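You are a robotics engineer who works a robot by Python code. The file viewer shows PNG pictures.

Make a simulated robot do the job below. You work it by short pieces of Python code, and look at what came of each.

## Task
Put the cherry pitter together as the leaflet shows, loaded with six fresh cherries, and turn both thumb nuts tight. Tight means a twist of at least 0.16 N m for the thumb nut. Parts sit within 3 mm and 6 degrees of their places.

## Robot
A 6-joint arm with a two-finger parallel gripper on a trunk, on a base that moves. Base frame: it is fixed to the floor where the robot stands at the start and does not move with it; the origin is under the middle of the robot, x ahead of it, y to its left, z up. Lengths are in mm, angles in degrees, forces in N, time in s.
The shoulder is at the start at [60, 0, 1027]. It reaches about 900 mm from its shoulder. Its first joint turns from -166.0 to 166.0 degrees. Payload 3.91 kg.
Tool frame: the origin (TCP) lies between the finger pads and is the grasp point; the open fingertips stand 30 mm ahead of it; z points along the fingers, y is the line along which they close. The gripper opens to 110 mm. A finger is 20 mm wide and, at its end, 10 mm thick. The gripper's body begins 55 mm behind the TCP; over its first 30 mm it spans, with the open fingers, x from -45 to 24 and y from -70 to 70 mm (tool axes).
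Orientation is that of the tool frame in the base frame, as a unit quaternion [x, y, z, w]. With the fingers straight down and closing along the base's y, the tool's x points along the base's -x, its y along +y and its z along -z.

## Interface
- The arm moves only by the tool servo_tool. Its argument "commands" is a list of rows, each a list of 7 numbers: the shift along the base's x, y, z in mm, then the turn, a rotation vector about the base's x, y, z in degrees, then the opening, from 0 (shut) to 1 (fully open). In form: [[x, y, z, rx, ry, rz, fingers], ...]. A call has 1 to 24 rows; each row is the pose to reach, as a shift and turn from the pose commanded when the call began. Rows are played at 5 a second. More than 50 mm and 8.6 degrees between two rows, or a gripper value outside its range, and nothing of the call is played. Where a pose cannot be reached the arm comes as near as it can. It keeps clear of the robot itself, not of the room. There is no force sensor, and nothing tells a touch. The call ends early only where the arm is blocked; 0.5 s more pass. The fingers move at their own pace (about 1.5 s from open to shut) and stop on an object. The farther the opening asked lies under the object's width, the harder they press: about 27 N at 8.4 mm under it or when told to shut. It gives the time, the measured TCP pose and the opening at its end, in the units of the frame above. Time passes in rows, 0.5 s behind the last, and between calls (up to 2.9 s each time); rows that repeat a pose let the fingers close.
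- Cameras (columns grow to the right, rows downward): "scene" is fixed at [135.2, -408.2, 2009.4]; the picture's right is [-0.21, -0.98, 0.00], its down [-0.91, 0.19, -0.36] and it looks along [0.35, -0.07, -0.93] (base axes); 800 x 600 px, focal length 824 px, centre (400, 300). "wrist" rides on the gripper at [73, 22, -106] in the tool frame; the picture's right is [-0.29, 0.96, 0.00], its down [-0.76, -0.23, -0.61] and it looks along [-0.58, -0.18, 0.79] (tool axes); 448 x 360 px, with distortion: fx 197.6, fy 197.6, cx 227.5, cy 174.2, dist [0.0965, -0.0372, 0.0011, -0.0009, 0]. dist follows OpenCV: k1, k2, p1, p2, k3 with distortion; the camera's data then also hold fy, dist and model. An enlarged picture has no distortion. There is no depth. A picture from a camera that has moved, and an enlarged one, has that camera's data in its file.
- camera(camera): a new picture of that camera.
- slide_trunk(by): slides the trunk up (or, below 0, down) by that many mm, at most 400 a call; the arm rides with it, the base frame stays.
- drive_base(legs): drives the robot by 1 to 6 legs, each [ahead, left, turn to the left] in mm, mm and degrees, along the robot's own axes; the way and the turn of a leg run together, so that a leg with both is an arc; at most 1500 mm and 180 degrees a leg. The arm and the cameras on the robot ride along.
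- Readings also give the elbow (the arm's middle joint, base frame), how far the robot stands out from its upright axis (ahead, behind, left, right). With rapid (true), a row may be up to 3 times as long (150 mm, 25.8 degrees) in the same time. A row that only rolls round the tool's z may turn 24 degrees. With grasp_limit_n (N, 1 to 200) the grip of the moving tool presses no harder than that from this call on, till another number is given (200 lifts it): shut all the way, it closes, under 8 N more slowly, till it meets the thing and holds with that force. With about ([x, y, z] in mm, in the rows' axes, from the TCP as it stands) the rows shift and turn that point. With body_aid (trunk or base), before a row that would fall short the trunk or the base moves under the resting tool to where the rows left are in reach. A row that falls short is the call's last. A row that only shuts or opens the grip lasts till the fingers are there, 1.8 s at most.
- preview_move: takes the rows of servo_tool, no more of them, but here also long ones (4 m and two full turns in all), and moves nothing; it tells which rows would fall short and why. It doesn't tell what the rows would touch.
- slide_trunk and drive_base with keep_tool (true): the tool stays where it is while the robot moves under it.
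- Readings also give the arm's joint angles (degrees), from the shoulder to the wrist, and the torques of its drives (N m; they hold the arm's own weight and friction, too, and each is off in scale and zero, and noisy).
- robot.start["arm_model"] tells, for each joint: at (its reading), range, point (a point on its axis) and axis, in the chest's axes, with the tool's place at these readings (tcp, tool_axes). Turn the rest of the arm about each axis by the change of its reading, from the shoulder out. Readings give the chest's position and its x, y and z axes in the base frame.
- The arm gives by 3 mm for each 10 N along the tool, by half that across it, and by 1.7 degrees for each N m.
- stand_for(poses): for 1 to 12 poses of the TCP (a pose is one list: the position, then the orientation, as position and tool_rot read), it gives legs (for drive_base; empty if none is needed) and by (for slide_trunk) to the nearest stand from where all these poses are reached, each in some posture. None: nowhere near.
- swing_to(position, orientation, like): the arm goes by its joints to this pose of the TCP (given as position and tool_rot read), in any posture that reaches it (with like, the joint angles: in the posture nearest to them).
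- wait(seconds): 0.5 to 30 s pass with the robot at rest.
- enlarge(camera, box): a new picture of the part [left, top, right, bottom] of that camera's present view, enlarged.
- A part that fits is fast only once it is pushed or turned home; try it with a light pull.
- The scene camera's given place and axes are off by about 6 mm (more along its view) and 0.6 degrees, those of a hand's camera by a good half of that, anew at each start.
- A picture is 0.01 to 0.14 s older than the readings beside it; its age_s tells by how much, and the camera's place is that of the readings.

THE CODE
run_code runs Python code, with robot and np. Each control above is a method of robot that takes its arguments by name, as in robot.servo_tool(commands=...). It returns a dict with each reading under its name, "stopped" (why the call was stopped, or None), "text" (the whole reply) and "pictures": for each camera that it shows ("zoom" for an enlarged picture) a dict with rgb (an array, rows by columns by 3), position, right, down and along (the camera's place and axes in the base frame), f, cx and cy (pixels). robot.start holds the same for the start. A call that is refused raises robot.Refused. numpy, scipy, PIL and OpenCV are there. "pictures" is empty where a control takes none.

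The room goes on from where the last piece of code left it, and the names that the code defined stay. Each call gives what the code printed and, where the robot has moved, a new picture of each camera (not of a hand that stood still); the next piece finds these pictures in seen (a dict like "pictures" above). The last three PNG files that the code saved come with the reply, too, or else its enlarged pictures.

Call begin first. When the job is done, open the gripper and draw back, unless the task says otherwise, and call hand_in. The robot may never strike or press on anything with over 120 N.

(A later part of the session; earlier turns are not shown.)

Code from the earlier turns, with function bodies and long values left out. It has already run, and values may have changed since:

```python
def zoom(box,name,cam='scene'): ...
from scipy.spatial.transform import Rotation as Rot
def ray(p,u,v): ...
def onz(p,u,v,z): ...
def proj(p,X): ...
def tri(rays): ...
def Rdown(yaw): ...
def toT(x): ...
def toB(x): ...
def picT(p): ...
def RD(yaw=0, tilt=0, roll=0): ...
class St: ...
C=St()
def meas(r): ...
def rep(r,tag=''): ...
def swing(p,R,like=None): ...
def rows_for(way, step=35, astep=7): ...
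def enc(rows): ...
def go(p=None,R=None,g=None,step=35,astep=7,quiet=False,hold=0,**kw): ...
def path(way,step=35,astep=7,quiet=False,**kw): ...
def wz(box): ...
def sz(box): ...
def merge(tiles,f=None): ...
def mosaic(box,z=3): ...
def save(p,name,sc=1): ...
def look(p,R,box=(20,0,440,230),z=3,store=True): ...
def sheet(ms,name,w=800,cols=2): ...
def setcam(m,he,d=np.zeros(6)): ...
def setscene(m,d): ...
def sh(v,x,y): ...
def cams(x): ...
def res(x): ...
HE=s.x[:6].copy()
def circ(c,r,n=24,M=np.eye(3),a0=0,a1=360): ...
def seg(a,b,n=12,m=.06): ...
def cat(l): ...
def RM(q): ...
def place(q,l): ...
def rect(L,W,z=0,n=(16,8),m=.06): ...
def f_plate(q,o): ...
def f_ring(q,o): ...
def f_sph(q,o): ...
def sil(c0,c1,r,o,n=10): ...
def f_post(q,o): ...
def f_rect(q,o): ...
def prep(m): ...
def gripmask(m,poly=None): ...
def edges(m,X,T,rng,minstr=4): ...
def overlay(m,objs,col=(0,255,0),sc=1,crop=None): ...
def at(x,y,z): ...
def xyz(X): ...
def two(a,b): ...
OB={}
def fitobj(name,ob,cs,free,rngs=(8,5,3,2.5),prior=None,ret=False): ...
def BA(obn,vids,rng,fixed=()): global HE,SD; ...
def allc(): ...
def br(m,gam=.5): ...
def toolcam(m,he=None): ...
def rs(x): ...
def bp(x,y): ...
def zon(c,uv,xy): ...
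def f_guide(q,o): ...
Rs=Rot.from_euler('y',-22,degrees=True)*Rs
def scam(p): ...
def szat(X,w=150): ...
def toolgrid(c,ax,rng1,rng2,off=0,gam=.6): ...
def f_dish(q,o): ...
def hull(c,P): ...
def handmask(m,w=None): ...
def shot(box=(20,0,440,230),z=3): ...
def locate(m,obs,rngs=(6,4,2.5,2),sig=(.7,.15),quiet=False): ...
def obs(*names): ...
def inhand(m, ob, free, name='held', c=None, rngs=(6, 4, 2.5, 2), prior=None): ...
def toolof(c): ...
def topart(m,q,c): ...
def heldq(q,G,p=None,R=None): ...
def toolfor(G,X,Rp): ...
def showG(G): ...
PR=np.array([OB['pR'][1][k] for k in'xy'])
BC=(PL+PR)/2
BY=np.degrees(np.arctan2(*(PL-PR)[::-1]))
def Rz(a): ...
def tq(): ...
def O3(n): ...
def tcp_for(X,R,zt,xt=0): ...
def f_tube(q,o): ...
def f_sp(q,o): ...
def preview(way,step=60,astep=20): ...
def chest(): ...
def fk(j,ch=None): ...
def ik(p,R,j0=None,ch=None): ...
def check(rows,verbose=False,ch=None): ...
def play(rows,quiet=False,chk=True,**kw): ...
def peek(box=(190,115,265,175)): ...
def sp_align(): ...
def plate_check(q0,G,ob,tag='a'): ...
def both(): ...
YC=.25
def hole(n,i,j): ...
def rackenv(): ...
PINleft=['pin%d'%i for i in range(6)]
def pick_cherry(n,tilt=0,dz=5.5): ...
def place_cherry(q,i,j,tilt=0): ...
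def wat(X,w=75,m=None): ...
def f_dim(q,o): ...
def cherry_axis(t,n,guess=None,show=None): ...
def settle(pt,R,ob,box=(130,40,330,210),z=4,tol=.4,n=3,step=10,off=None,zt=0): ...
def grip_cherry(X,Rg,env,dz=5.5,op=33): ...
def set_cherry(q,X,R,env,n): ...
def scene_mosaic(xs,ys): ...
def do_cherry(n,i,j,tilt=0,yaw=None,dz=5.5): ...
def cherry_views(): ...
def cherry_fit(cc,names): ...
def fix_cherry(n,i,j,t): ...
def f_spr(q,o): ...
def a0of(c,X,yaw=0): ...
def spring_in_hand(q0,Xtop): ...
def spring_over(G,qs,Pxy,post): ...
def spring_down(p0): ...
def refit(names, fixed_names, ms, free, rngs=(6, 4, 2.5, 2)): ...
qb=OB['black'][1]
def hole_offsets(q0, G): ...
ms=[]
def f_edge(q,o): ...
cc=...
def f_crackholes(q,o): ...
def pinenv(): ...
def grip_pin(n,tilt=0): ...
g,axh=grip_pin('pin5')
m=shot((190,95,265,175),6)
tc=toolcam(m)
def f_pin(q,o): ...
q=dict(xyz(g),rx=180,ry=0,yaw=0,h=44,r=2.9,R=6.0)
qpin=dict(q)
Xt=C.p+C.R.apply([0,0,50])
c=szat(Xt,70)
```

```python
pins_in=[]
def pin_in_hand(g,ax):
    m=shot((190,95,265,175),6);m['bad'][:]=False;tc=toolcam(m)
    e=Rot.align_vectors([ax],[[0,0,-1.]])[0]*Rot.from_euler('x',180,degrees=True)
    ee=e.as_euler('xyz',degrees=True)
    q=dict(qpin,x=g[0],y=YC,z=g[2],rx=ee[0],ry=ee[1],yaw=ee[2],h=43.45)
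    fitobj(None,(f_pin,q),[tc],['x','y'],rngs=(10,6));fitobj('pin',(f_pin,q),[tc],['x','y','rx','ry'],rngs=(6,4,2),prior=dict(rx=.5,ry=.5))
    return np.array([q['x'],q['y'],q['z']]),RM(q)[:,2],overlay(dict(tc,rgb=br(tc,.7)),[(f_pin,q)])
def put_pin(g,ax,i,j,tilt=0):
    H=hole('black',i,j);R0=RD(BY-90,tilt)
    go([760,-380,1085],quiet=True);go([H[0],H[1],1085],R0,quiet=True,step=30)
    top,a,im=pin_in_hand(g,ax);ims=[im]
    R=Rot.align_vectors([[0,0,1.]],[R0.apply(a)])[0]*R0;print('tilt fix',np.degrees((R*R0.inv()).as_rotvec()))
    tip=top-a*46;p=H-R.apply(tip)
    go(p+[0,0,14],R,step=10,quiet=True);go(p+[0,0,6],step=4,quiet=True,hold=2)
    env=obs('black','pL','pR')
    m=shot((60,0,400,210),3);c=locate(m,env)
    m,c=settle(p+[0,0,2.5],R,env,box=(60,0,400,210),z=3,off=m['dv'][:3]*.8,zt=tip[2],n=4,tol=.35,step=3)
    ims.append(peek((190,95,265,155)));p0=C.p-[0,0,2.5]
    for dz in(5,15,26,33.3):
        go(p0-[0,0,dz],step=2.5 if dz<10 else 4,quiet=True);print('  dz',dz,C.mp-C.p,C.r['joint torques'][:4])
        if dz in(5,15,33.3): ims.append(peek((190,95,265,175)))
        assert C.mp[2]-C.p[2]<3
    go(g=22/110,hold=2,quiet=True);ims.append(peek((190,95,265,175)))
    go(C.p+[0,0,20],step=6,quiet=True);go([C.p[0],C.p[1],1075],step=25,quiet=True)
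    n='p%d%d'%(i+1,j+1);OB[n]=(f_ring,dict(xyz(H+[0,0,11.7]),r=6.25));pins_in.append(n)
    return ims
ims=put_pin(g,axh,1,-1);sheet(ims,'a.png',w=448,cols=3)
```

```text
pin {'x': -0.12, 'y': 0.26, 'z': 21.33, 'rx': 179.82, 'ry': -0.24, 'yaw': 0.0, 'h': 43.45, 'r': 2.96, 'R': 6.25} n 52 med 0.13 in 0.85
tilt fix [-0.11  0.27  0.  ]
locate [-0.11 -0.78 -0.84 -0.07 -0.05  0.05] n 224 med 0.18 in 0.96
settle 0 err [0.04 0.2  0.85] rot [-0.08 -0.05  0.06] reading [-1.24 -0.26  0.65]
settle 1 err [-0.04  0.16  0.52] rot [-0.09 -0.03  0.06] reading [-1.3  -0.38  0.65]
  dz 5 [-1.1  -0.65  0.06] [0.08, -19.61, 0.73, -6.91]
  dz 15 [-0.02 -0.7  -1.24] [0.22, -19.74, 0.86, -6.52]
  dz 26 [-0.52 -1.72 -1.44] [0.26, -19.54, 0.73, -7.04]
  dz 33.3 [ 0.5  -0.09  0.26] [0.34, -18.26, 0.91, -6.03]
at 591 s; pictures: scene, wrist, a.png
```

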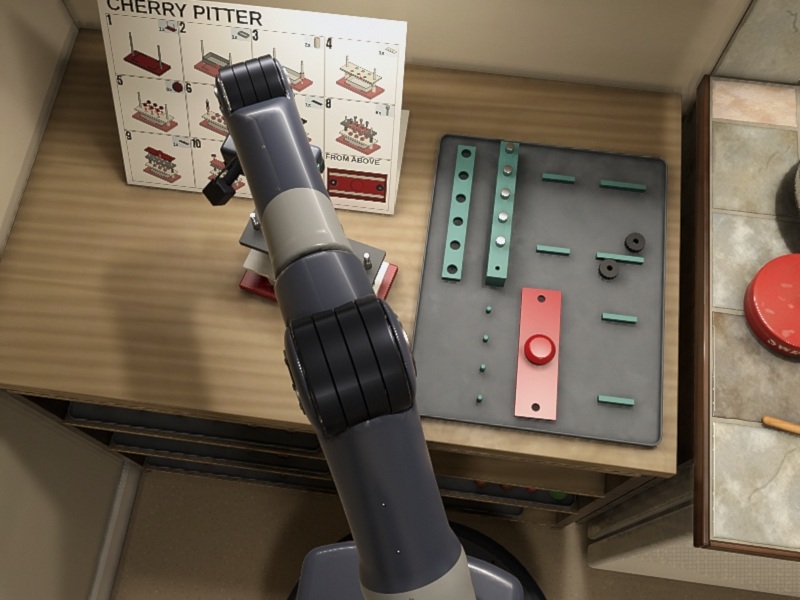

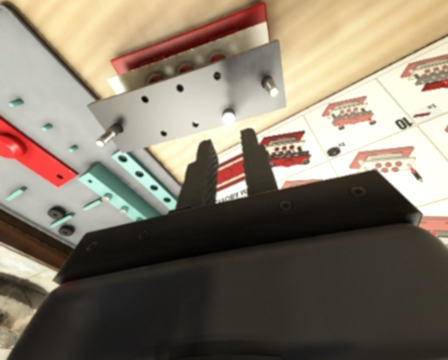

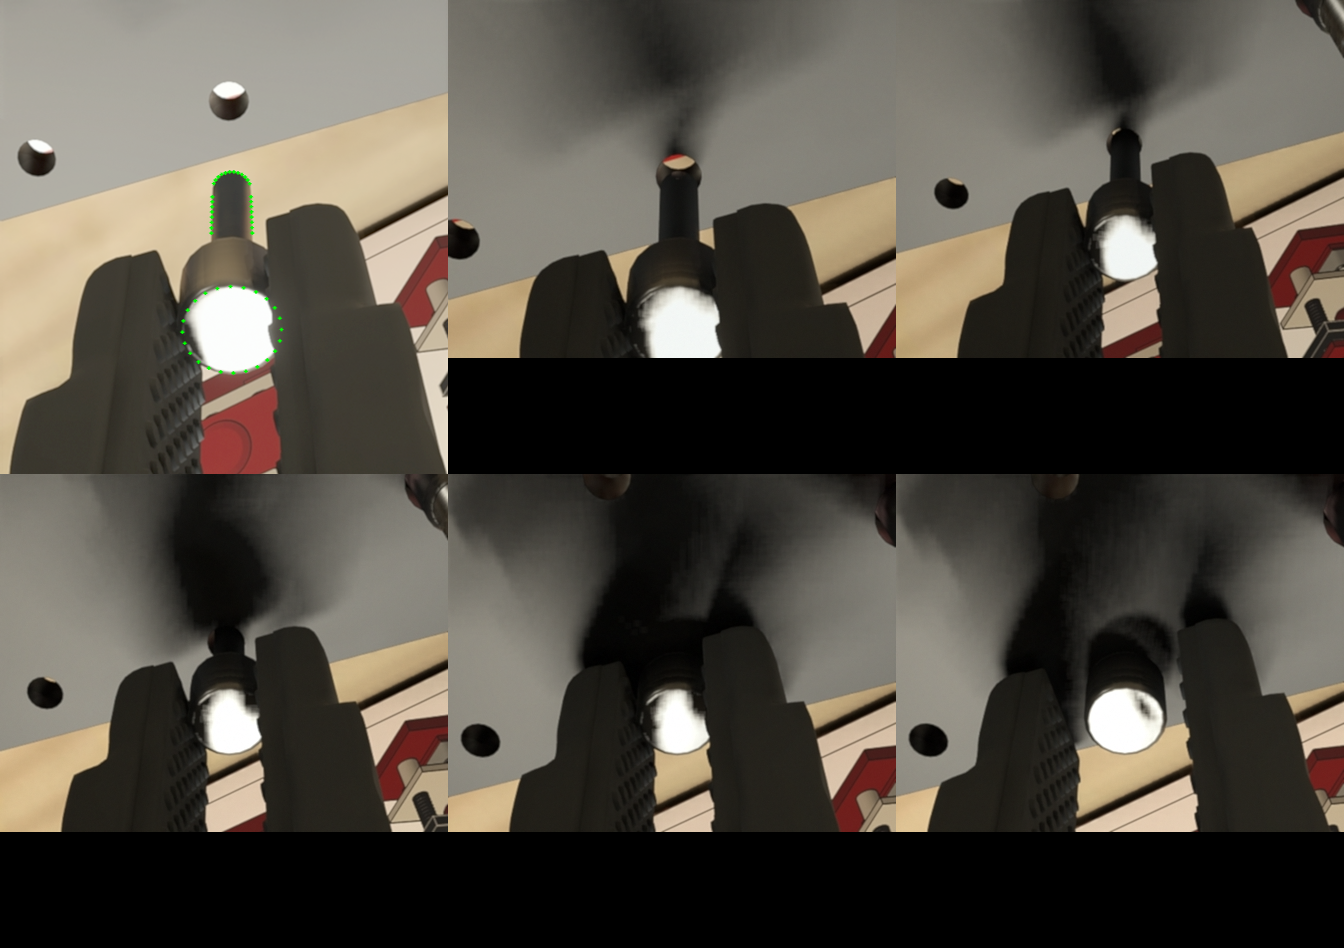

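```python
g,axh=grip_pin('pin0',10);ims=put_pin(g,axh,0,-1,10)
g,axh=grip_pin('pin1');ims+=put_pin(g,axh,-1,-1)
sheet([i[:358] for i in ims],'a.png',w=270,cols=6)
```

```text
locate [ 0.54 -0.22  0.75  0.04 -0.06 -0.01] n 98 med 0.94 in 0.54
settle 0 err [-0.09 -0.34  0.01] rot [ 0.06 -0.01 -0.  ] reading [ 0.56 -0.43 -0.26]
 t 599.8 cmd [ 955.09 -414.61  931.94] err [ 0.3  -0.28  0.56] rot [0.14 0.24 0.02] w 12.4 
head top in hand [-0.09  0.51 21.71]
 t 603.2 cmd [ 955.09 -414.61  996.94] err [0.48 0.1  0.26] rot [0.14 0.24 0.02] w 12.4 
pin {'x': -1.05, 'y': 0.19, 'z': 21.71, 'rx': 180.14, 'ry': 9.58, 'yaw': 0.0, 'h': 43.45, 'r': 2.96, 'R': 6.25} n 52 med 0.22 in 0.88
tilt fix [0.23 0.38 0.  ]
locate [-0.39 -0.19  1.03  0.09 -0.02 -0.  ] n 227 med 0.18 in 0.95
settle 0 err [ 0.26 -0.19 -0.34] rot [ 0.07 -0.04 -0.01] reading [-0.54 -0.11 -0.69]
  dz 5 [-1.26 -0.61 -0.76] [0.24, -17.37, 1.05, -6.45]
  dz 15 [ 0.99 -0.99 -0.46] [0.21, -17.52, 1.01, -6.36]
  dz 26 [ 0.32 -0.27  0.44] [0.49, -17.91, 1.09, -6.3]
  dz 33.3 [ 0.09 -0.24  0.04] [-0.17, -18.0, 0.8, -6.36]
locate [ 0.03 -0.91  0.35 -0.1   0.04 -0.03] n 119 med 0.31 in 0.82
settle 0 err [ 1.87 -0.67  0.33] rot [ 0.06 -0.11 -0.08] reading [ 1.61 -0.48  0.5 ]
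settle 1 err [-0.5  -0.59 -0.25] rot [ 0.02 -0.05 -0.07] reading [-0.92 -0.52  0.6 ]
settle 2 err [-0.87  0.52  0.46] rot [ 0.03 -0.04 -0.02] reading [-1.11 -0.27  0.5 ]
 t 626.4 cmd [ 918.27 -412.86  930.99] err [-0.21 -1.89  0.81] rot [-0.15  0.21 -0.03] w 12.9 
head top in hand [-0.26  0.04 20.95]
 t 629.8 cmd [ 918.27 -412.86  995.99] err [ 0.94 -0.01  1.71] rot [-0.3   0.41 -0.03] w 12.9 
pin {'x': -0.51, 'y': 0.24, 'z': 20.95, 'rx': 180.02, 'ry': -0.36, 'yaw': 0.0, 'h': 43.45, 'r': 2.96, 'R': 6.25} n 52 med 0.1 in 0.98
tilt fix [0.11 0.35 0.  ]
locate [ 0.05 -0.28 -0.1  -0.04 -0.12  0.02] n 199 med 0.3 in 0.94
settle 0 err [0.31 0.34 0.32] rot [ 0.03 -0.12  0.02] reading [-0.65  0.26  1.16]
settle 1 err [ 0.34 -0.09 -0.17] rot [ 0.02 -0.14  0.01] reading [-0.15  0.33 -0.44]
  dz 5 [-0.54 -0.07  1.13] [0.09, -17.28, 0.81, -6.95]
  dz 15 [-0.41 -0.77  1.13] [0.18, -17.54, 0.7, -6.44]
  dz 26 [-0.18 -1.43  1.03] [0.58, -17.84, 1.17, -6.28]
  dz 33.3 [ 0.16 -0.88  0.73] [0.57, -18.44, 1.04, -6.36]
at 643 s; pictures: scene, wrist, a.png
```

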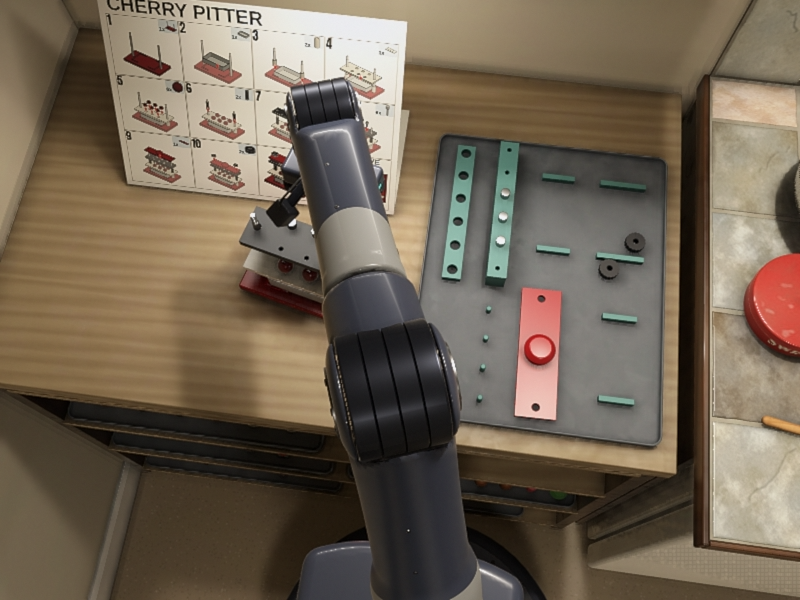

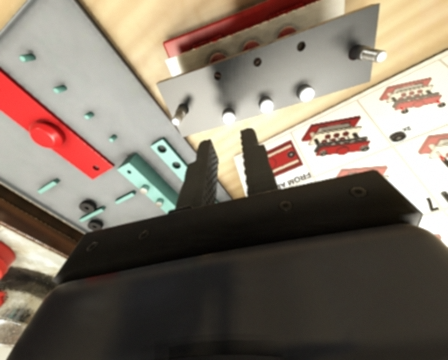

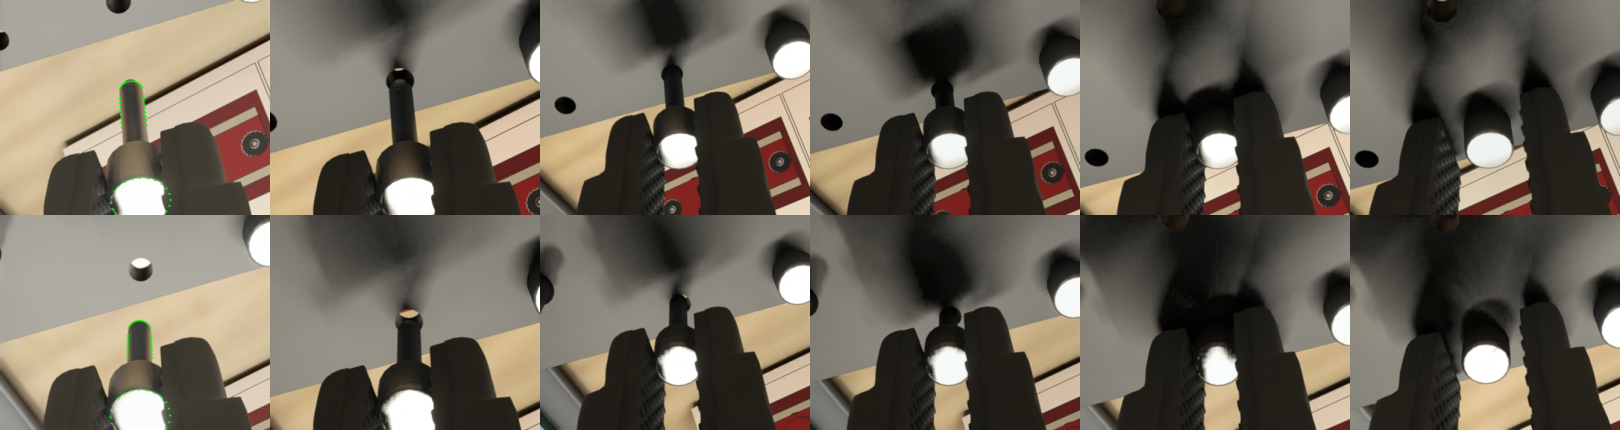

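```python
ims=[]
for n,i in(('pin2',1),('pin3',-1),('pin4',0)):
    g,axh=grip_pin(n);ims+=put_pin(g,axh,i,1)
sheet([i[:358] for i in ims],'a.png',w=270,cols=6)
```

```text
locate [-0.01 -0.84  0.36 -0.02  0.06  0.01] n 122 med 0.21 in 0.91
settle 0 err [ 0.38 -0.94  0.12] rot [ 0.03  0.05 -0.03] reading [-0.18 -0.71 -0.6 ]
settle 1 err [-0.03 -0.08 -0.13] rot [-0.03  0.    0.04] reading [-0.08 -0.68 -0.4 ]
 t 651.5 cmd [ 879.11 -413.08  930.95] err [ 0.33 -1.14 -0.15] rot [0.06 0.36 0.09] w 12.7 
head top in hand [ 0.35  0.6  20.85]
 t 655.4 cmd [ 879.11 -413.08  995.95] err [-0.12 -0.45  1.05] rot [0.06 0.36 0.09] w 12.7 
pin {'x': 0.18, 'y': 0.2, 'z': 20.85, 'rx': 180.46, 'ry': -0.26, 'yaw': 0.0, 'h': 43.45, 'r': 2.96, 'R': 6.25} n 52 med 0.12 in 1.0
tilt fix [0.51 0.14 0.  ]
locate [ 0.63  0.05 -0.14  0.04 -0.07 -0.21] n 198 med 0.3 in 0.91
settle 0 err [-0.06 -0.18  0.11] rot [ 0.04 -0.03 -0.2 ] reading [ 0.01 -0.54 -0.7 ]
  dz 5 [ 1.77  0.15 -0.91] [0.23, -18.63, 0.98, -6.48]
  dz 15 [ 0.74 -0.84  0.09] [0.54, -18.83, 0.7, -6.45]
  dz 26 [-0.18 -0.63  0.79] [-0.04, -17.81, 1.06, -6.44]
  dz 33.3 [ 0.08 -0.76  0.09] [0.24, -18.74, 0.71, -6.36]
locate [ 0.85 -0.57  0.05 -0.07  0.03 -0.11] n 98 med 0.24 in 0.84
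settle 0 err [-0.17 -1.14  0.35] rot [-0.06  0.06 -0.07] reading [-0.67  0.63  1.9 ]
settle 1 err [-0.33 -0.15 -0.48] rot [-0.09  0.06 -0.08] reading [0.35 0.13 0.6 ]
 t 678.4 cmd [ 838.53 -412.82  930.99] err [-0.17 -1.09  0.71] rot [-0.19 -0.26  0.09] w 12.8 
head top in hand [-0.42 -0.18 20.48]
 t 681.8 cmd [ 838.53 -412.82  995.99] err [0.34 0.46 0.11] rot [-0.19 -0.26  0.09] w 12.8 
pin {'x': -0.8, 'y': 0.24, 'z': 20.48, 'rx': 179.9, 'ry': -0.26, 'yaw': 0.0, 'h': 43.45, 'r': 2.96, 'R': 6.25} n 51 med 0.16 in 1.0
tilt fix [-0.04  0.27 -0.  ]
locate [-0.47  1.06  0.06  0.12 -0.11  0.03] n 162 med 0.18 in 0.96
settle 0 err [-0.31 -0.07  0.27] rot [ 0.11 -0.11  0.02] reading [-2.13 -1.53 -0.01]
  dz 5 [-0.56  0.1   0.04] [-0.35, -15.98, 0.76, -6.31]
  dz 15 [0.29 0.39 0.94] [0.35, -16.13, 0.95, -6.52]
  dz 26 [-0.3  -0.03  0.54] [-0.29, -16.36, 0.84, -6.11]
  dz 33.3 [ 0.55 -0.05  0.54] [0.35, -16.79, 0.73, -6.03]
locate [ 0.24 -0.52  0.4  -0.1   0.03 -0.08] n 71 med 0.15 in 0.96
settle 0 err [ 0.21  0.04 -0.77] rot [ 0.   -0.02 -0.1 ] reading [-0.95  1.83 -1.4 ]
 t 701.3 cmd [ 798.82 -413.64  931.02] err [-0.54  1.97 -0.72] rot [-0.25  0.07 -0.03] w 12.9 
head top in hand [-0.48 -0.14 20.46]
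 t 704.7 cmd [ 798.82 -413.64  996.02] err [ 0.49  0.85 -0.02] rot [-0.26  0.19 -0.03] w 12.9 
pin {'x': -0.55, 'y': 0.27, 'z': 20.46, 'rx': 179.97, 'ry': -0.4, 'yaw': 0.0, 'h': 43.45, 'r': 2.96, 'R': 6.25} n 49 med 0.08 in 0.9
tilt fix [0.07 0.39 0.  ]
locate [ 0.2   0.21  0.29 -0.09 -0.17 -0.07] n 186 med 0.31 in 0.89
settle 0 err [ 0.36 -0.08  0.88] rot [-0.11 -0.17 -0.07] reading [-0.46  0.26  0.65]
settle 1 err [ 0.31 -0.19 -0.01] rot [-0.1  -0.19 -0.07] reading [ 0.06 -0.62  0.65]
settle 2 err [-0.35  0.02 -0.53] rot [-0.12 -0.2  -0.08] reading [-0.65  0.83  0.75]
  dz 5 [ 0.34 -0.07  0.57] [0.1, -17.29, 0.76, -6.34]
  dz 15 [-1.76 -1.64  0.67] [-0.36, -17.07, 1.05, -6.12]
  dz 26 [-0.91 -0.72  0.37] [0.35, -17.18, 0.91, -6.64]
  dz 33.3 [ 0.7  -0.79 -0.63] [0.25, -17.3, 1.16, -5.86]
at 719 s; pictures: scene, wrist, a.png
```

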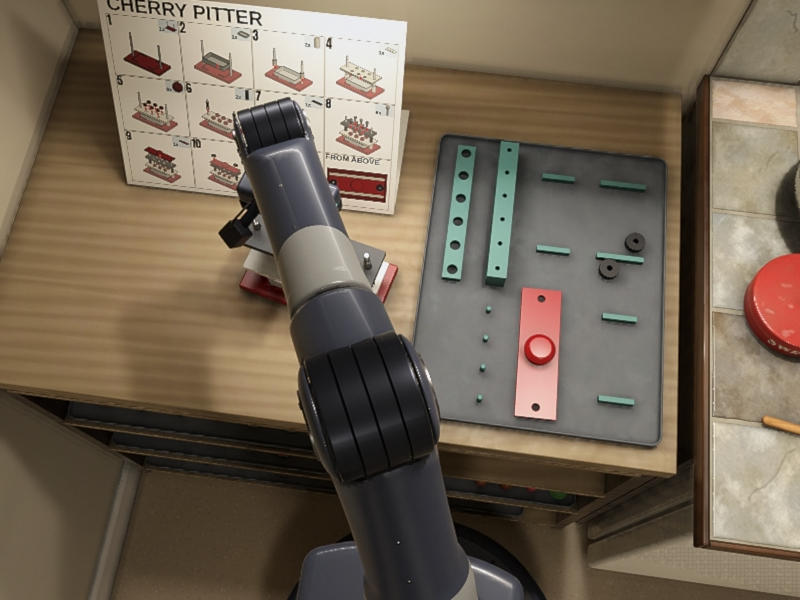

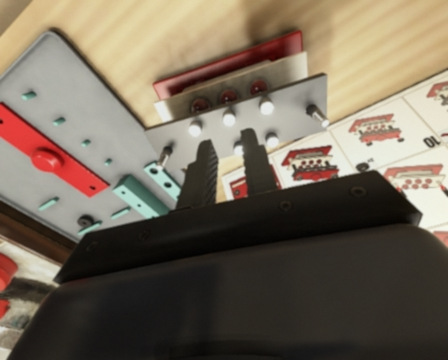

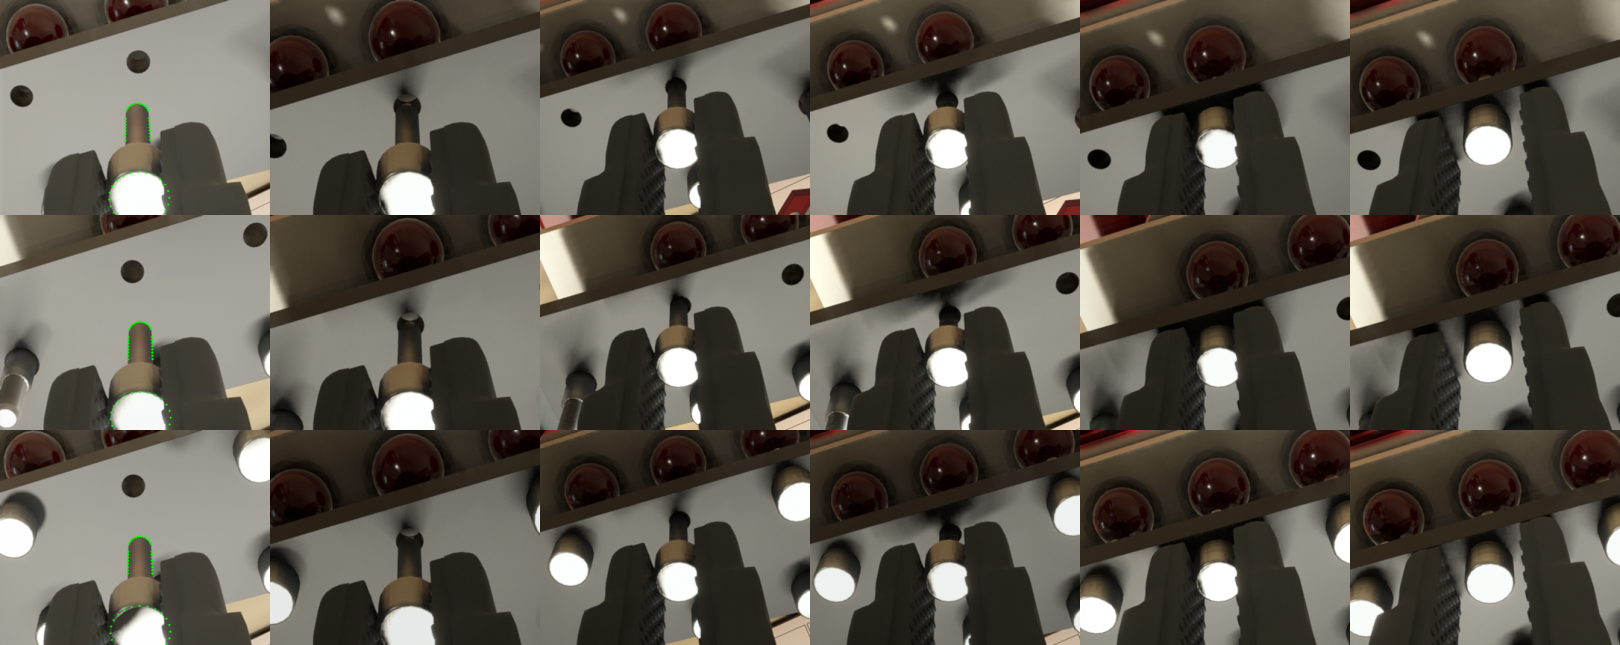

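```python
go(g=1,grasp_limit_n=200,quiet=True,hold=1)
ms=[]
for pp,R in(([700,-160,1080],RD(-10,12)),([*BC,1080],RD(BY)),([720,-190,1080],RD(35))):
    go(pp,R,quiet=True,hold=1);ms.append(shot())
OB['blackE']=(lambda q,o:place(q,rect(q['L'],q['W'])),qb)
cc=refit(['blackE','pL','pR']+pins_in,['red','prack','crack'],ms,{'blackE':['x','y','z','yaw'],'*':['x','y','z']},rngs=(5,3,2))
save(overlay(dict(cc[0],rgb=br(cc[0],.7)),obs('blackE','pL','pR',*pins_in)),'a.png')
qr=OB['red'][1];Rg=RD(qr['yaw']);p=np.array([qr['x'],qr['y'],865.4+30])-Rg.apply([0,YC,0])
path([([680,-400,1075],RD(0),70/110),(p+[0,0,70],Rg,None)],quiet=True);go(p+[0,0,20],step=15,hold=2)
env=obs('red')
m=shot((90,0,400,210),3);c=locate(m,env)
m,c=settle(p+[0,0,4],Rg,env,box=(90,0,400,210),z=3,off=m['dv'][:3]*.7,zt=25,n=2,tol=.5,step=5)
m,c=settle(p,Rg,env,box=(90,0,400,210),z=3,off=C.off,zt=25,n=2,tol=.6,step=2);tq()
go(g=0,grasp_limit_n=200,hold=2);tq()
go(C.p+[0,0,15],step=3);tq()
m=shot((90,0,400,210),4)
q=dict(qr,z=qr['z']+15);G=inhand(m,(f_plate,q),['x','y','z','yaw','rx','ry'],rngs=(8,5,3,2),prior=dict(rx=.3,ry=.3,z=.7));showG(G)
save(overlay(setcam(dict(m,rgb=br(m,.7)),HE),[(f_plate,q)]),'b.png')
```

```text
med 0.14
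blackE {'x': 723.23, 'y': -153.89, 'z': 977.91, 'yaw': 76.38, 'rx': -0.1, 'ry': 0.05, 'L': 194.33, 'W': 58.03, 'd': 82.2, 'r': 5.69, 'hx': 38.03, 'hy': 19.01, 'hr': 3.54}
pL {'x': 741.9, 'y': -73.75, 'z': 1014.92, 'r': 2.99, 'R': 4.93, 'rx': 0.0, 'ry': 0.0, 'h0': 23.0, 'h1': 35.0}
pR {'x': 703.28, 'y': -233.12, 'z': 1015.02, 'r': 3.01, 'R': 4.91, 'rx': 0.0, 'ry': 0.0, 'h0': 23.0, 'h1': 35.0}
p20 {'x': 750.59, 'y': -121.4, 'z': 989.47, 'r': 6.25}
p10 {'x': 741.36, 'y': -157.71, 'z': 989.63, 'r': 6.25}
p00 {'x': 732.36, 'y': -195.63, 'z': 989.52, 'r': 6.25}
p22 {'x': 713.19, 'y': -112.26, 'z': 989.56, 'r': 6.25}
p02 {'x': 696.31, 'y': -187.11, 'z': 989.51, 'r': 6.25}
p12 {'x': 704.54, 'y': -149.97, 'z': 989.53, 'r': 6.25}
 t 730.9 cmd [ 648.9  -485.99  915.4 ] err [ 0.1  0.1 -0.3] rot [-0.13  0.09  0.2 ] w 70.3 
locate [-0.26 -0.7  -0.23 -0.03  0.01  0.01] n 46 med 0.33 in 0.78
settle 0 err [ 0.13 -0.46  0.27] rot [-0.04 -0.01  0.02] reading [-0.37 -0.38  1.4 ]
settle 0 err [ 0.07 -0.29  0.19] rot [-0.03 -0.02  0.01] reading [-0.9  -1.31  0.9 ]
   tq [-0.04, -15.12, 0.9, -3.93, 0.02, -0.08, -0.1]
 t 734.3 cmd [ 649.08 -485.5   895.56] err [-1.14 -1.61  0.64] rot [-0.27  0.19  0.2 ] w 57.5 
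   tq [0.03, -15.46, 0.82, -4.9, 0.0, 0.01, -0.07]
 t 735.6 cmd [ 649.08 -485.5   910.56] err [-0.63  0.26  0.34] rot [-0.27  0.19  0.2 ] w 57.5 
   tq [-0.05, -15.25, 0.71, -4.97, -0.03, 0.06, -0.05]
held {'x': 649.6, 'y': -485.36, 'z': 885.36, 'yaw': 0.99, 'rx': -0.21, 'ry': -0.11, 'L': 194.13, 'W': 57.71, 'd': 82.12, 'r': 5.86} n 34 med 0.2 in 0.88
in hand [-0.53  0.13 25.2 ] [-0.21 -0.11 -0.06]
at 736 s; pictures: scene, wrist, a.png, b.png
```

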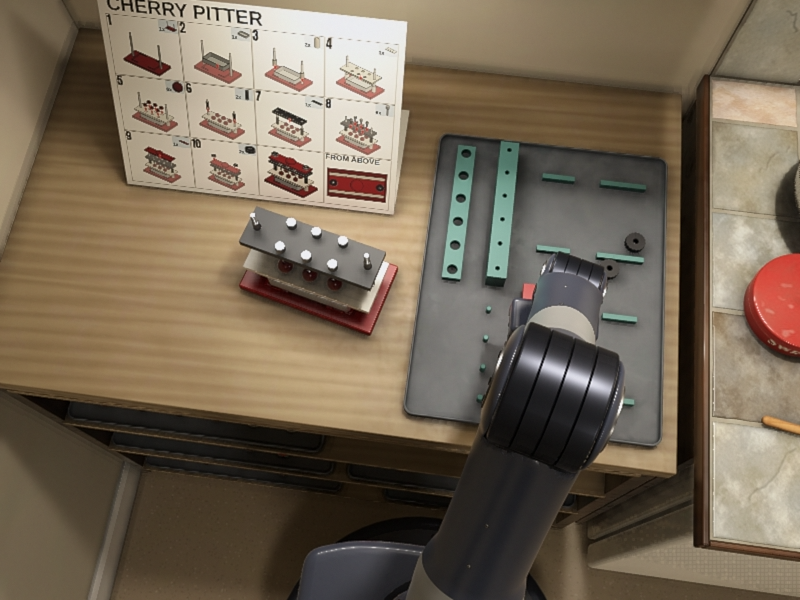

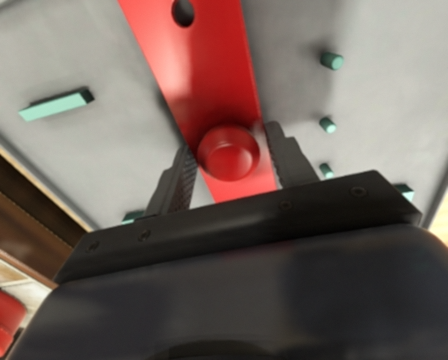

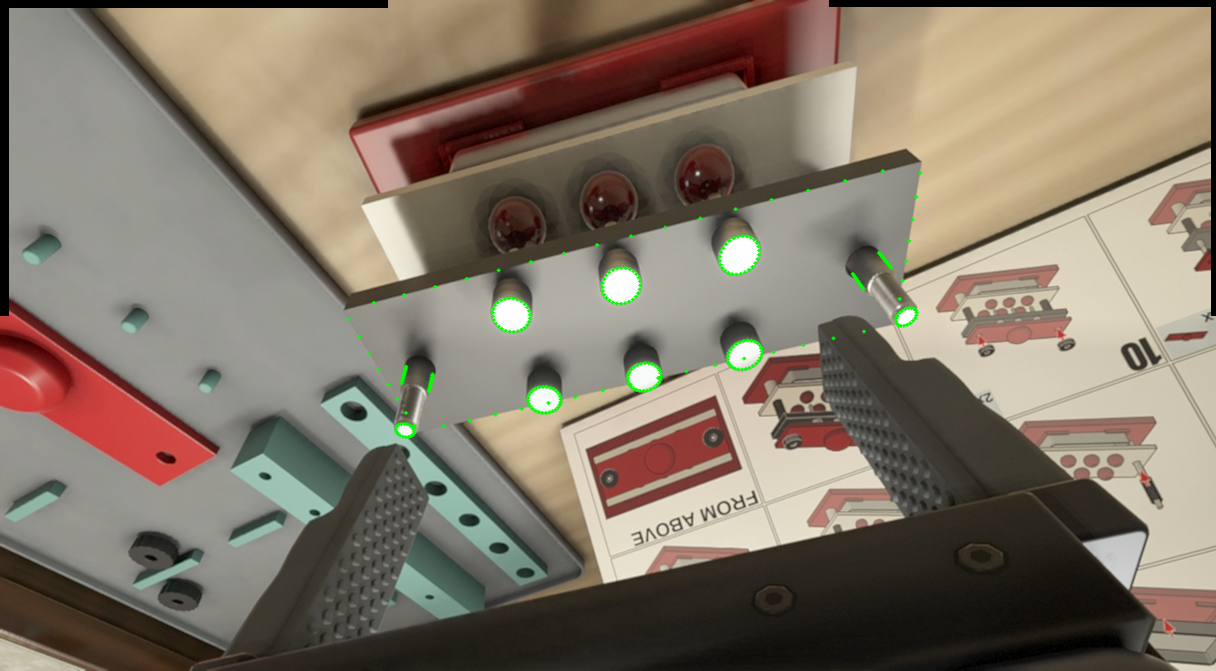

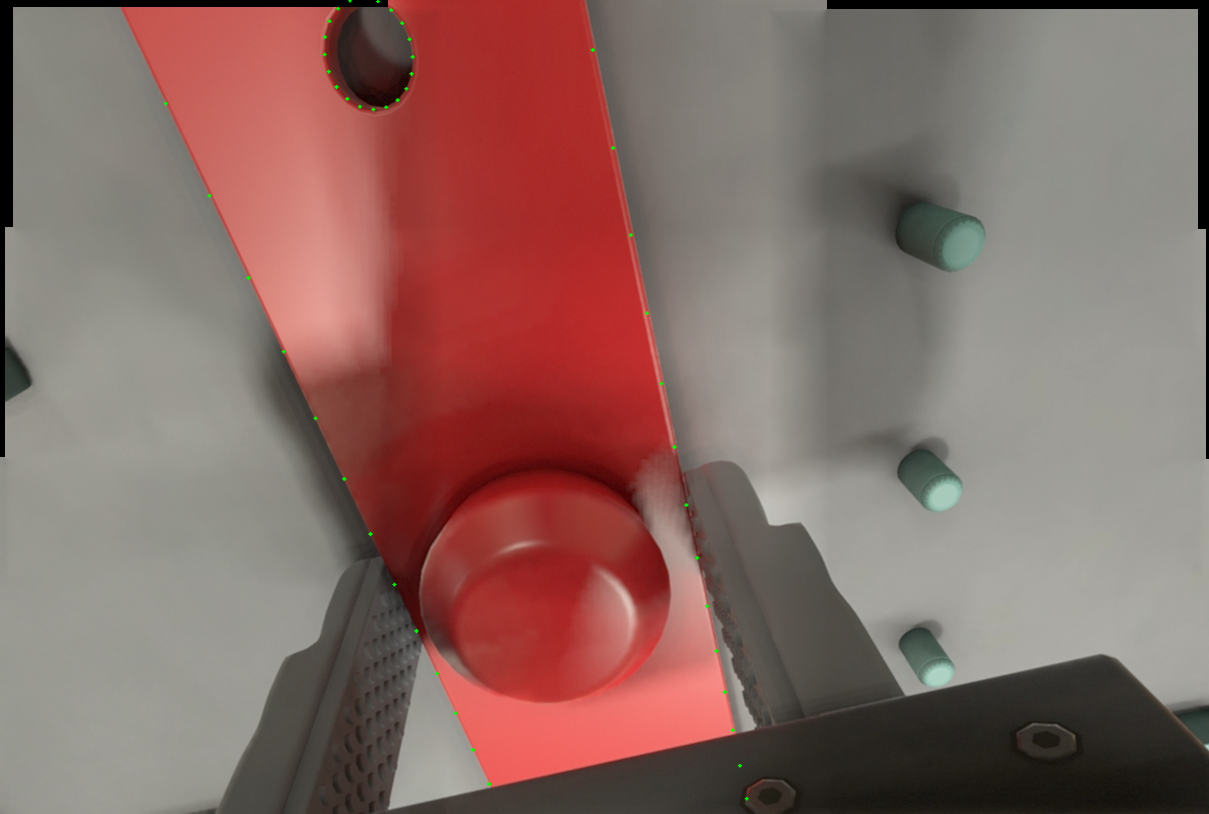

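```python
G=(np.array([G[0][0],YC,G[0][2]]),G[1])
go(C.p+[0,0,70],step=15,quiet=True)
p,R=toolfor(G,[*BC,1015+7+6],Rz(BY));print(p)
path([([660,-420,1085],None,None),([p[0],p[1],1085],R,None)],step=28);go(p,R,step=8,hold=2)
q=heldq(qr,G);t=wz((140,0,230,72));t['cmd']=(C.p.copy(),C.R);s=szat([741,-75,1020],70)
sheet([overlay(setcam(t,HE),[(f_plate,q)]+obs('pR')),overlay(s,[(f_plate,q)]+obs('pL'))],'a.png',w=700)
```

```text
[ 722.59 -153.94 1053.2 ]
 t 741.3 cmd [ 722.59 -153.94 1085.  ] err [-0.89 -0.4   1.2 ] rot [-0.12  0.09 -0.17] w 57.5 
 t 742.6 cmd [ 722.59 -153.94 1053.2 ] err [-0.72 -1.19  0.8 ] rot [-0.12  0.09 -0.17] w 57.5
at 743 s; pictures: scene, wrist, a.png
```

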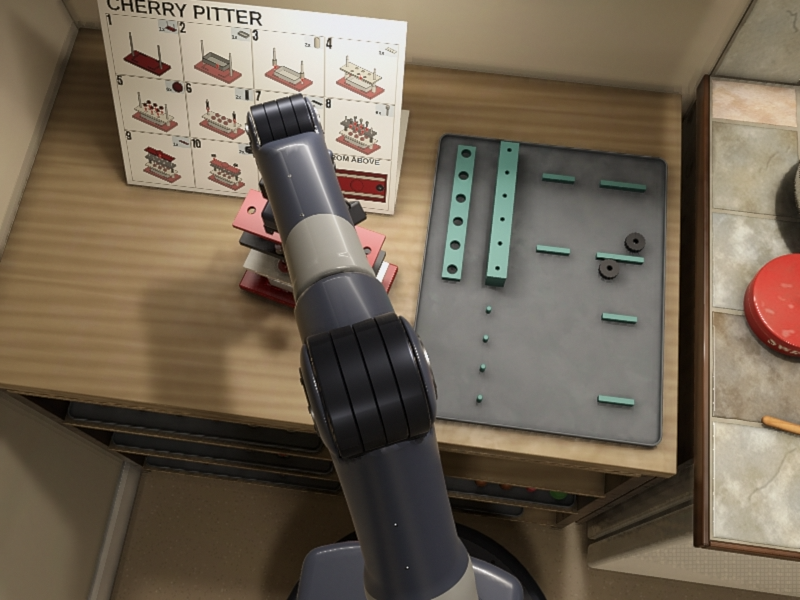

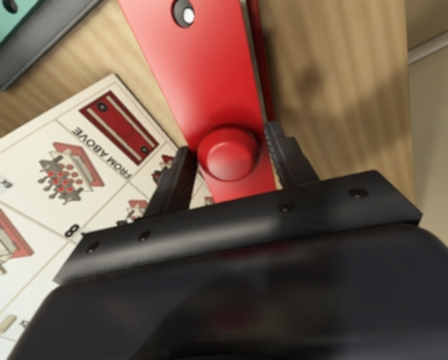

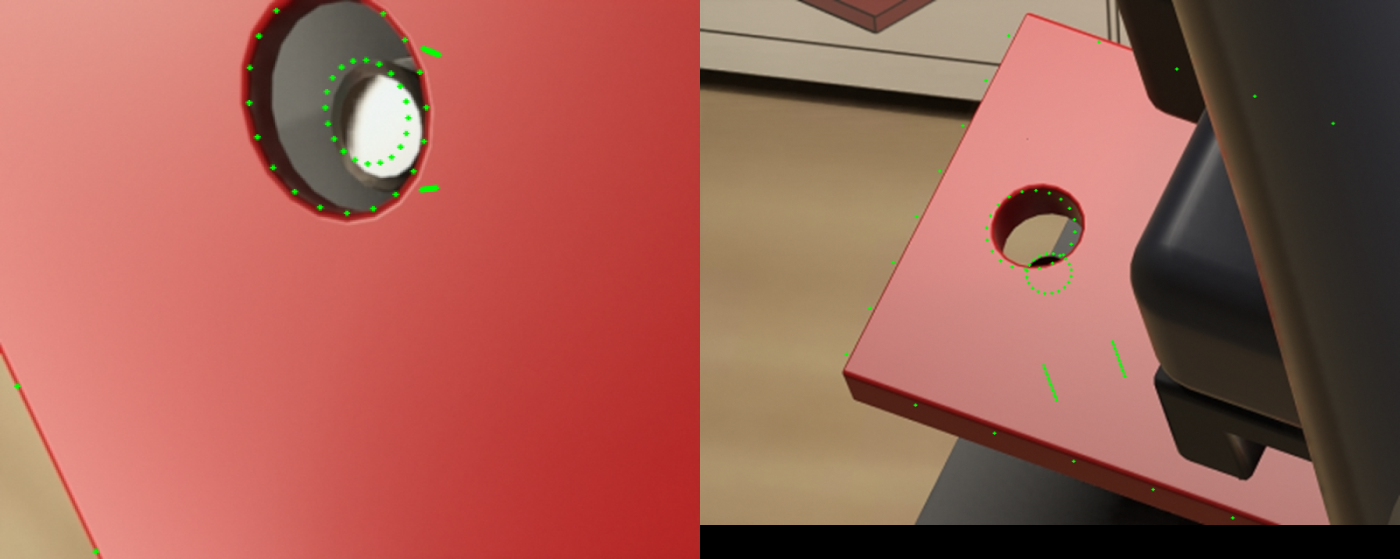

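```python
p0=p+[-.6,.7,0]
go(p0-[0,0,13],step=2.5,hold=2);tq()
o,ims=hole_offsets(qr,G);sheet(ims,'a.png',w=600)
```

```text
t 744.3 cmd [ 721.99 -153.24 1040.2 ] err [ 1.09 -0.2  -0.3 ] rot [-0.2   0.   -0.17] w 57.5 
   tq [0.01, -18.94, 0.81, -6.8, -0.01, 0.03, -0.03]
pR post - hole [-0.54 -0.09]
pL post - hole [-0.31 -0.61]
at 744 s; pictures: scene, wrist, a.png
```

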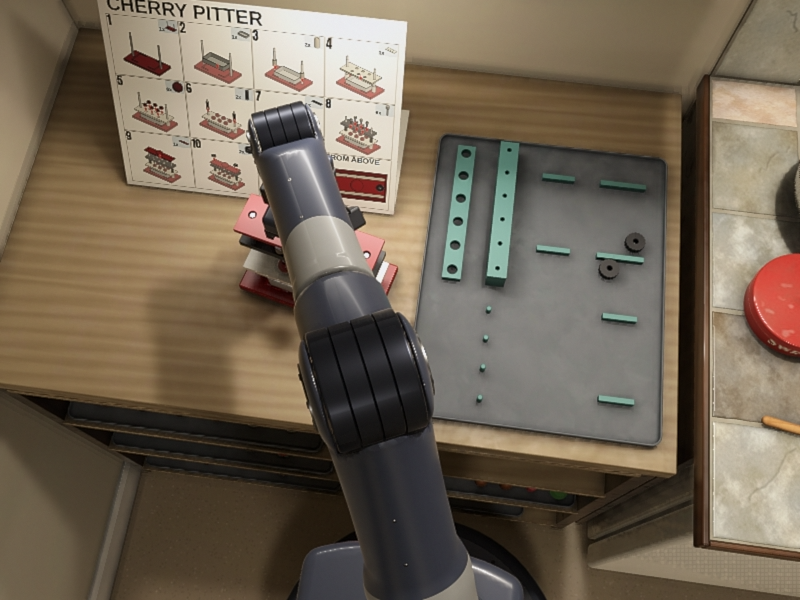

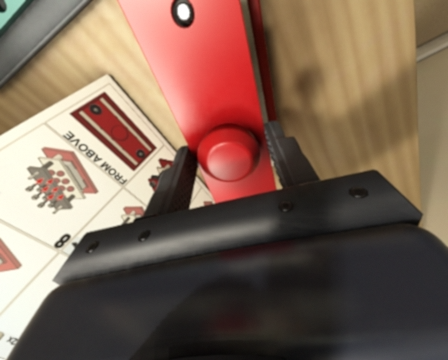

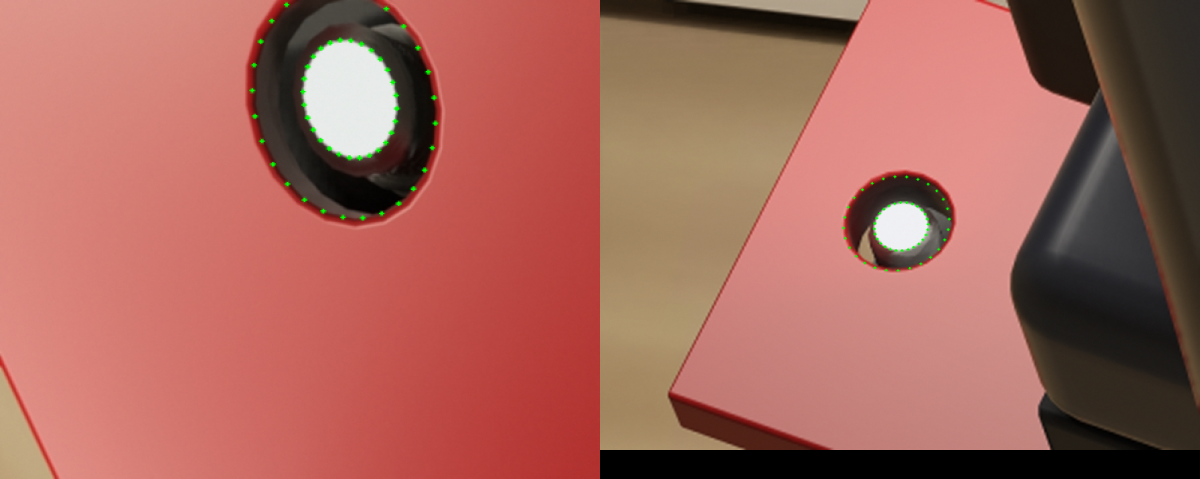

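```python
p0=p0+[-.4,-.25,0];ims=[]
for dz in(23,27,30,31.7):
    go(p0-[0,0,dz],step=2);tq();ims+=both()
    assert abs(C.mp[2]-C.p[2])<2.8
sheet(ims,'a.png',w=400,cols=4)
m=shot((90,0,400,210),3);q=heldq(qr,G);G3=inhand(m,(f_plate,q),['x','y','z','yaw','rx','ry'],prior=dict(rx=.3,ry=1,z=.7));showG(G3)
```

```text
t 745.9 cmd [ 721.59 -153.49 1030.2 ] err [0.13 0.63 1.  ] rot [-0.12  0.09 -0.07] w 57.5 
   tq [0.51, -18.1, 0.97, -6.76, -0.01, -0.1, -0.1]
 t 746.8 cmd [ 721.59 -153.49 1026.2 ] err [-0.3  -0.89  0.1 ] rot [-0.11 -0.08 -0.07] w 57.5 
   tq [-0.31, -18.46, 0.8, -6.0, 0.12, 0.29, -0.07]
 t 747.5 cmd [ 721.59 -153.49 1023.2 ] err [-0.28 -0.04  0.4 ] rot [-0.12  0.09  0.08] w 57.5 
   tq [-0.35, -18.09, 0.81, -6.76, 0.1, 0.14, -0.05]
 t 748.0 cmd [ 721.59 -153.49 1021.5 ] err [ 0.71 -0.12  0.9 ] rot [-0.04  0.01 -0.07] w 57.5 
   tq [0.3, -17.62, 0.97, -6.26, -0.21, 0.19, -0.05]
held {'x': 721.37, 'y': -152.52, 'z': 997.12, 'yaw': 76.56, 'rx': -0.0, 'ry': -0.29, 'L': 194.13, 'W': 57.71, 'd': 82.12, 'r': 5.86} n 35 med 0.14 in 0.89
in hand [-0.93  0.35 24.38] [-0.21 -0.4   0.06]
at 748 s; pictures: scene, wrist, a.png
```

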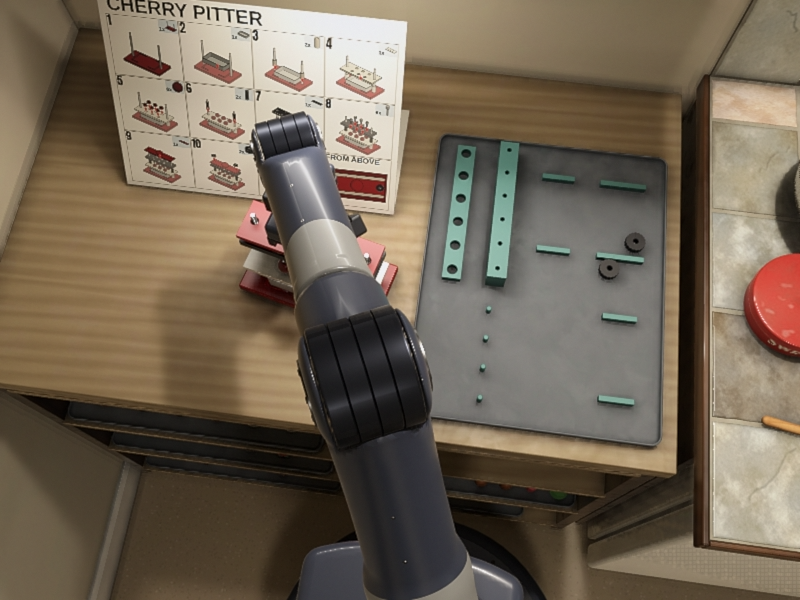

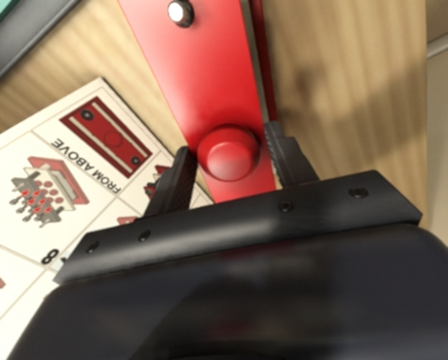

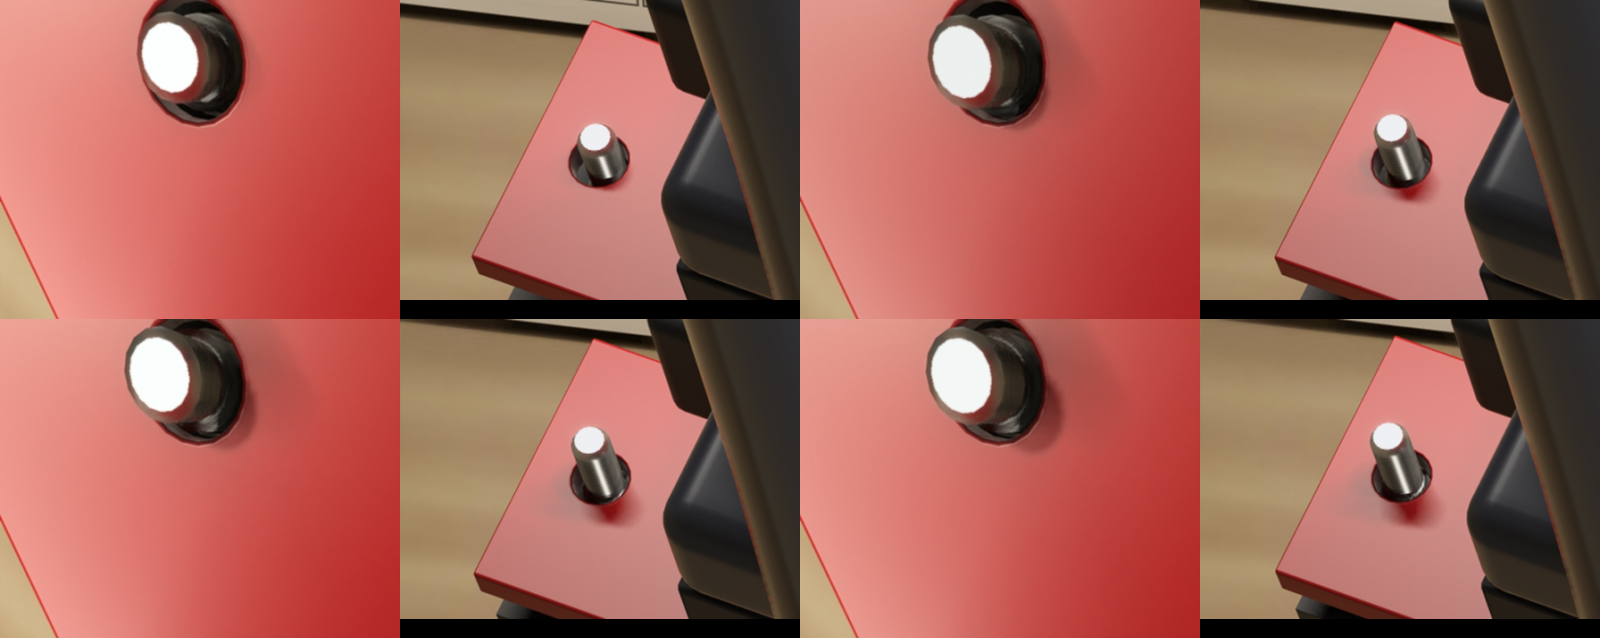

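```python
go(g=70/110,hold=2);go([*BC,1080],step=12);go(g=1,quiet=True)
ms=[]
for pp,R in(([*BC,1080],RD(BY)),([720,-190,1080],RD(35)),([700,-160,1080],RD(-10,12)),([700,-190,1080],RD(-40))):
    go(pp,R,quiet=True,hold=1);ms.append(shot())
qr.update(x=BC[0],y=BC[1],z=996.5,yaw=BY,rx=0,ry=0)
for n in('pL','pR'): OB[n][1].update(h0=3,h1=16,R=4.0)
cc=refit(['red','pL','pR'],['prack','crack'],ms,{'red':['x','y','z','yaw','rx','ry'],'*':['x','y','z','R']},rngs=(8,5,3,2))
sheet([overlay(dict(c,rgb=br(c,.7)),obs('red','pL','pR')) for c in cc],'a.png')
go([665,-233,1062],RD(0,35),quiet=True,hold=1);t=wat([*PR,1005],40);save(br(t,.7),'b.png',2)
go([700,-350,1080],RD(0),quiet=True);go([800,-600,960],RD(0,15),hold=1);m=shot((130,20,330,200),6);save(br(m,.6),'c.png');mn=m
```

```text
t 748.9 cmd [ 721.59 -153.49 1021.5 ] err [-0.62 -0.58  0.8 ] rot [-0.04  0.01 -0.07] w 70.3 
 t 750.3 cmd [ 722.37 -153.39 1080.  ] err [-0.34 -1.58  0.8 ] rot [-0.04  0.01 -0.07] w 70.3 
med 0.18
red {'x': 722.12, 'y': -153.46, 'z': 997.97, 'yaw': 76.35, 'rx': 0.13, 'ry': -0.04, 'L': 194.13, 'W': 57.71, 'd': 82.12, 'r': 5.86}
pL {'x': 742.18, 'y': -73.09, 'z': 1014.83, 'r': 2.99, 'R': 3.94, 'rx': 0.0, 'ry': 0.0, 'h0': 3.0, 'h1': 16.0}
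pR {'x': 703.29, 'y': -232.76, 'z': 1015.12, 'r': 3.01, 'R': 3.94, 'rx': 0.0, 'ry': 0.0, 'h0': 3.0, 'h1': 16.0}
 t 764.1 cmd [ 800. -600.  960.] err [-0.   -1.15  2.2 ] rot [ 0.1   0.09 -0.19] w 109.8
at 764 s; pictures: scene, wrist, a.png, b.png, c.png
```

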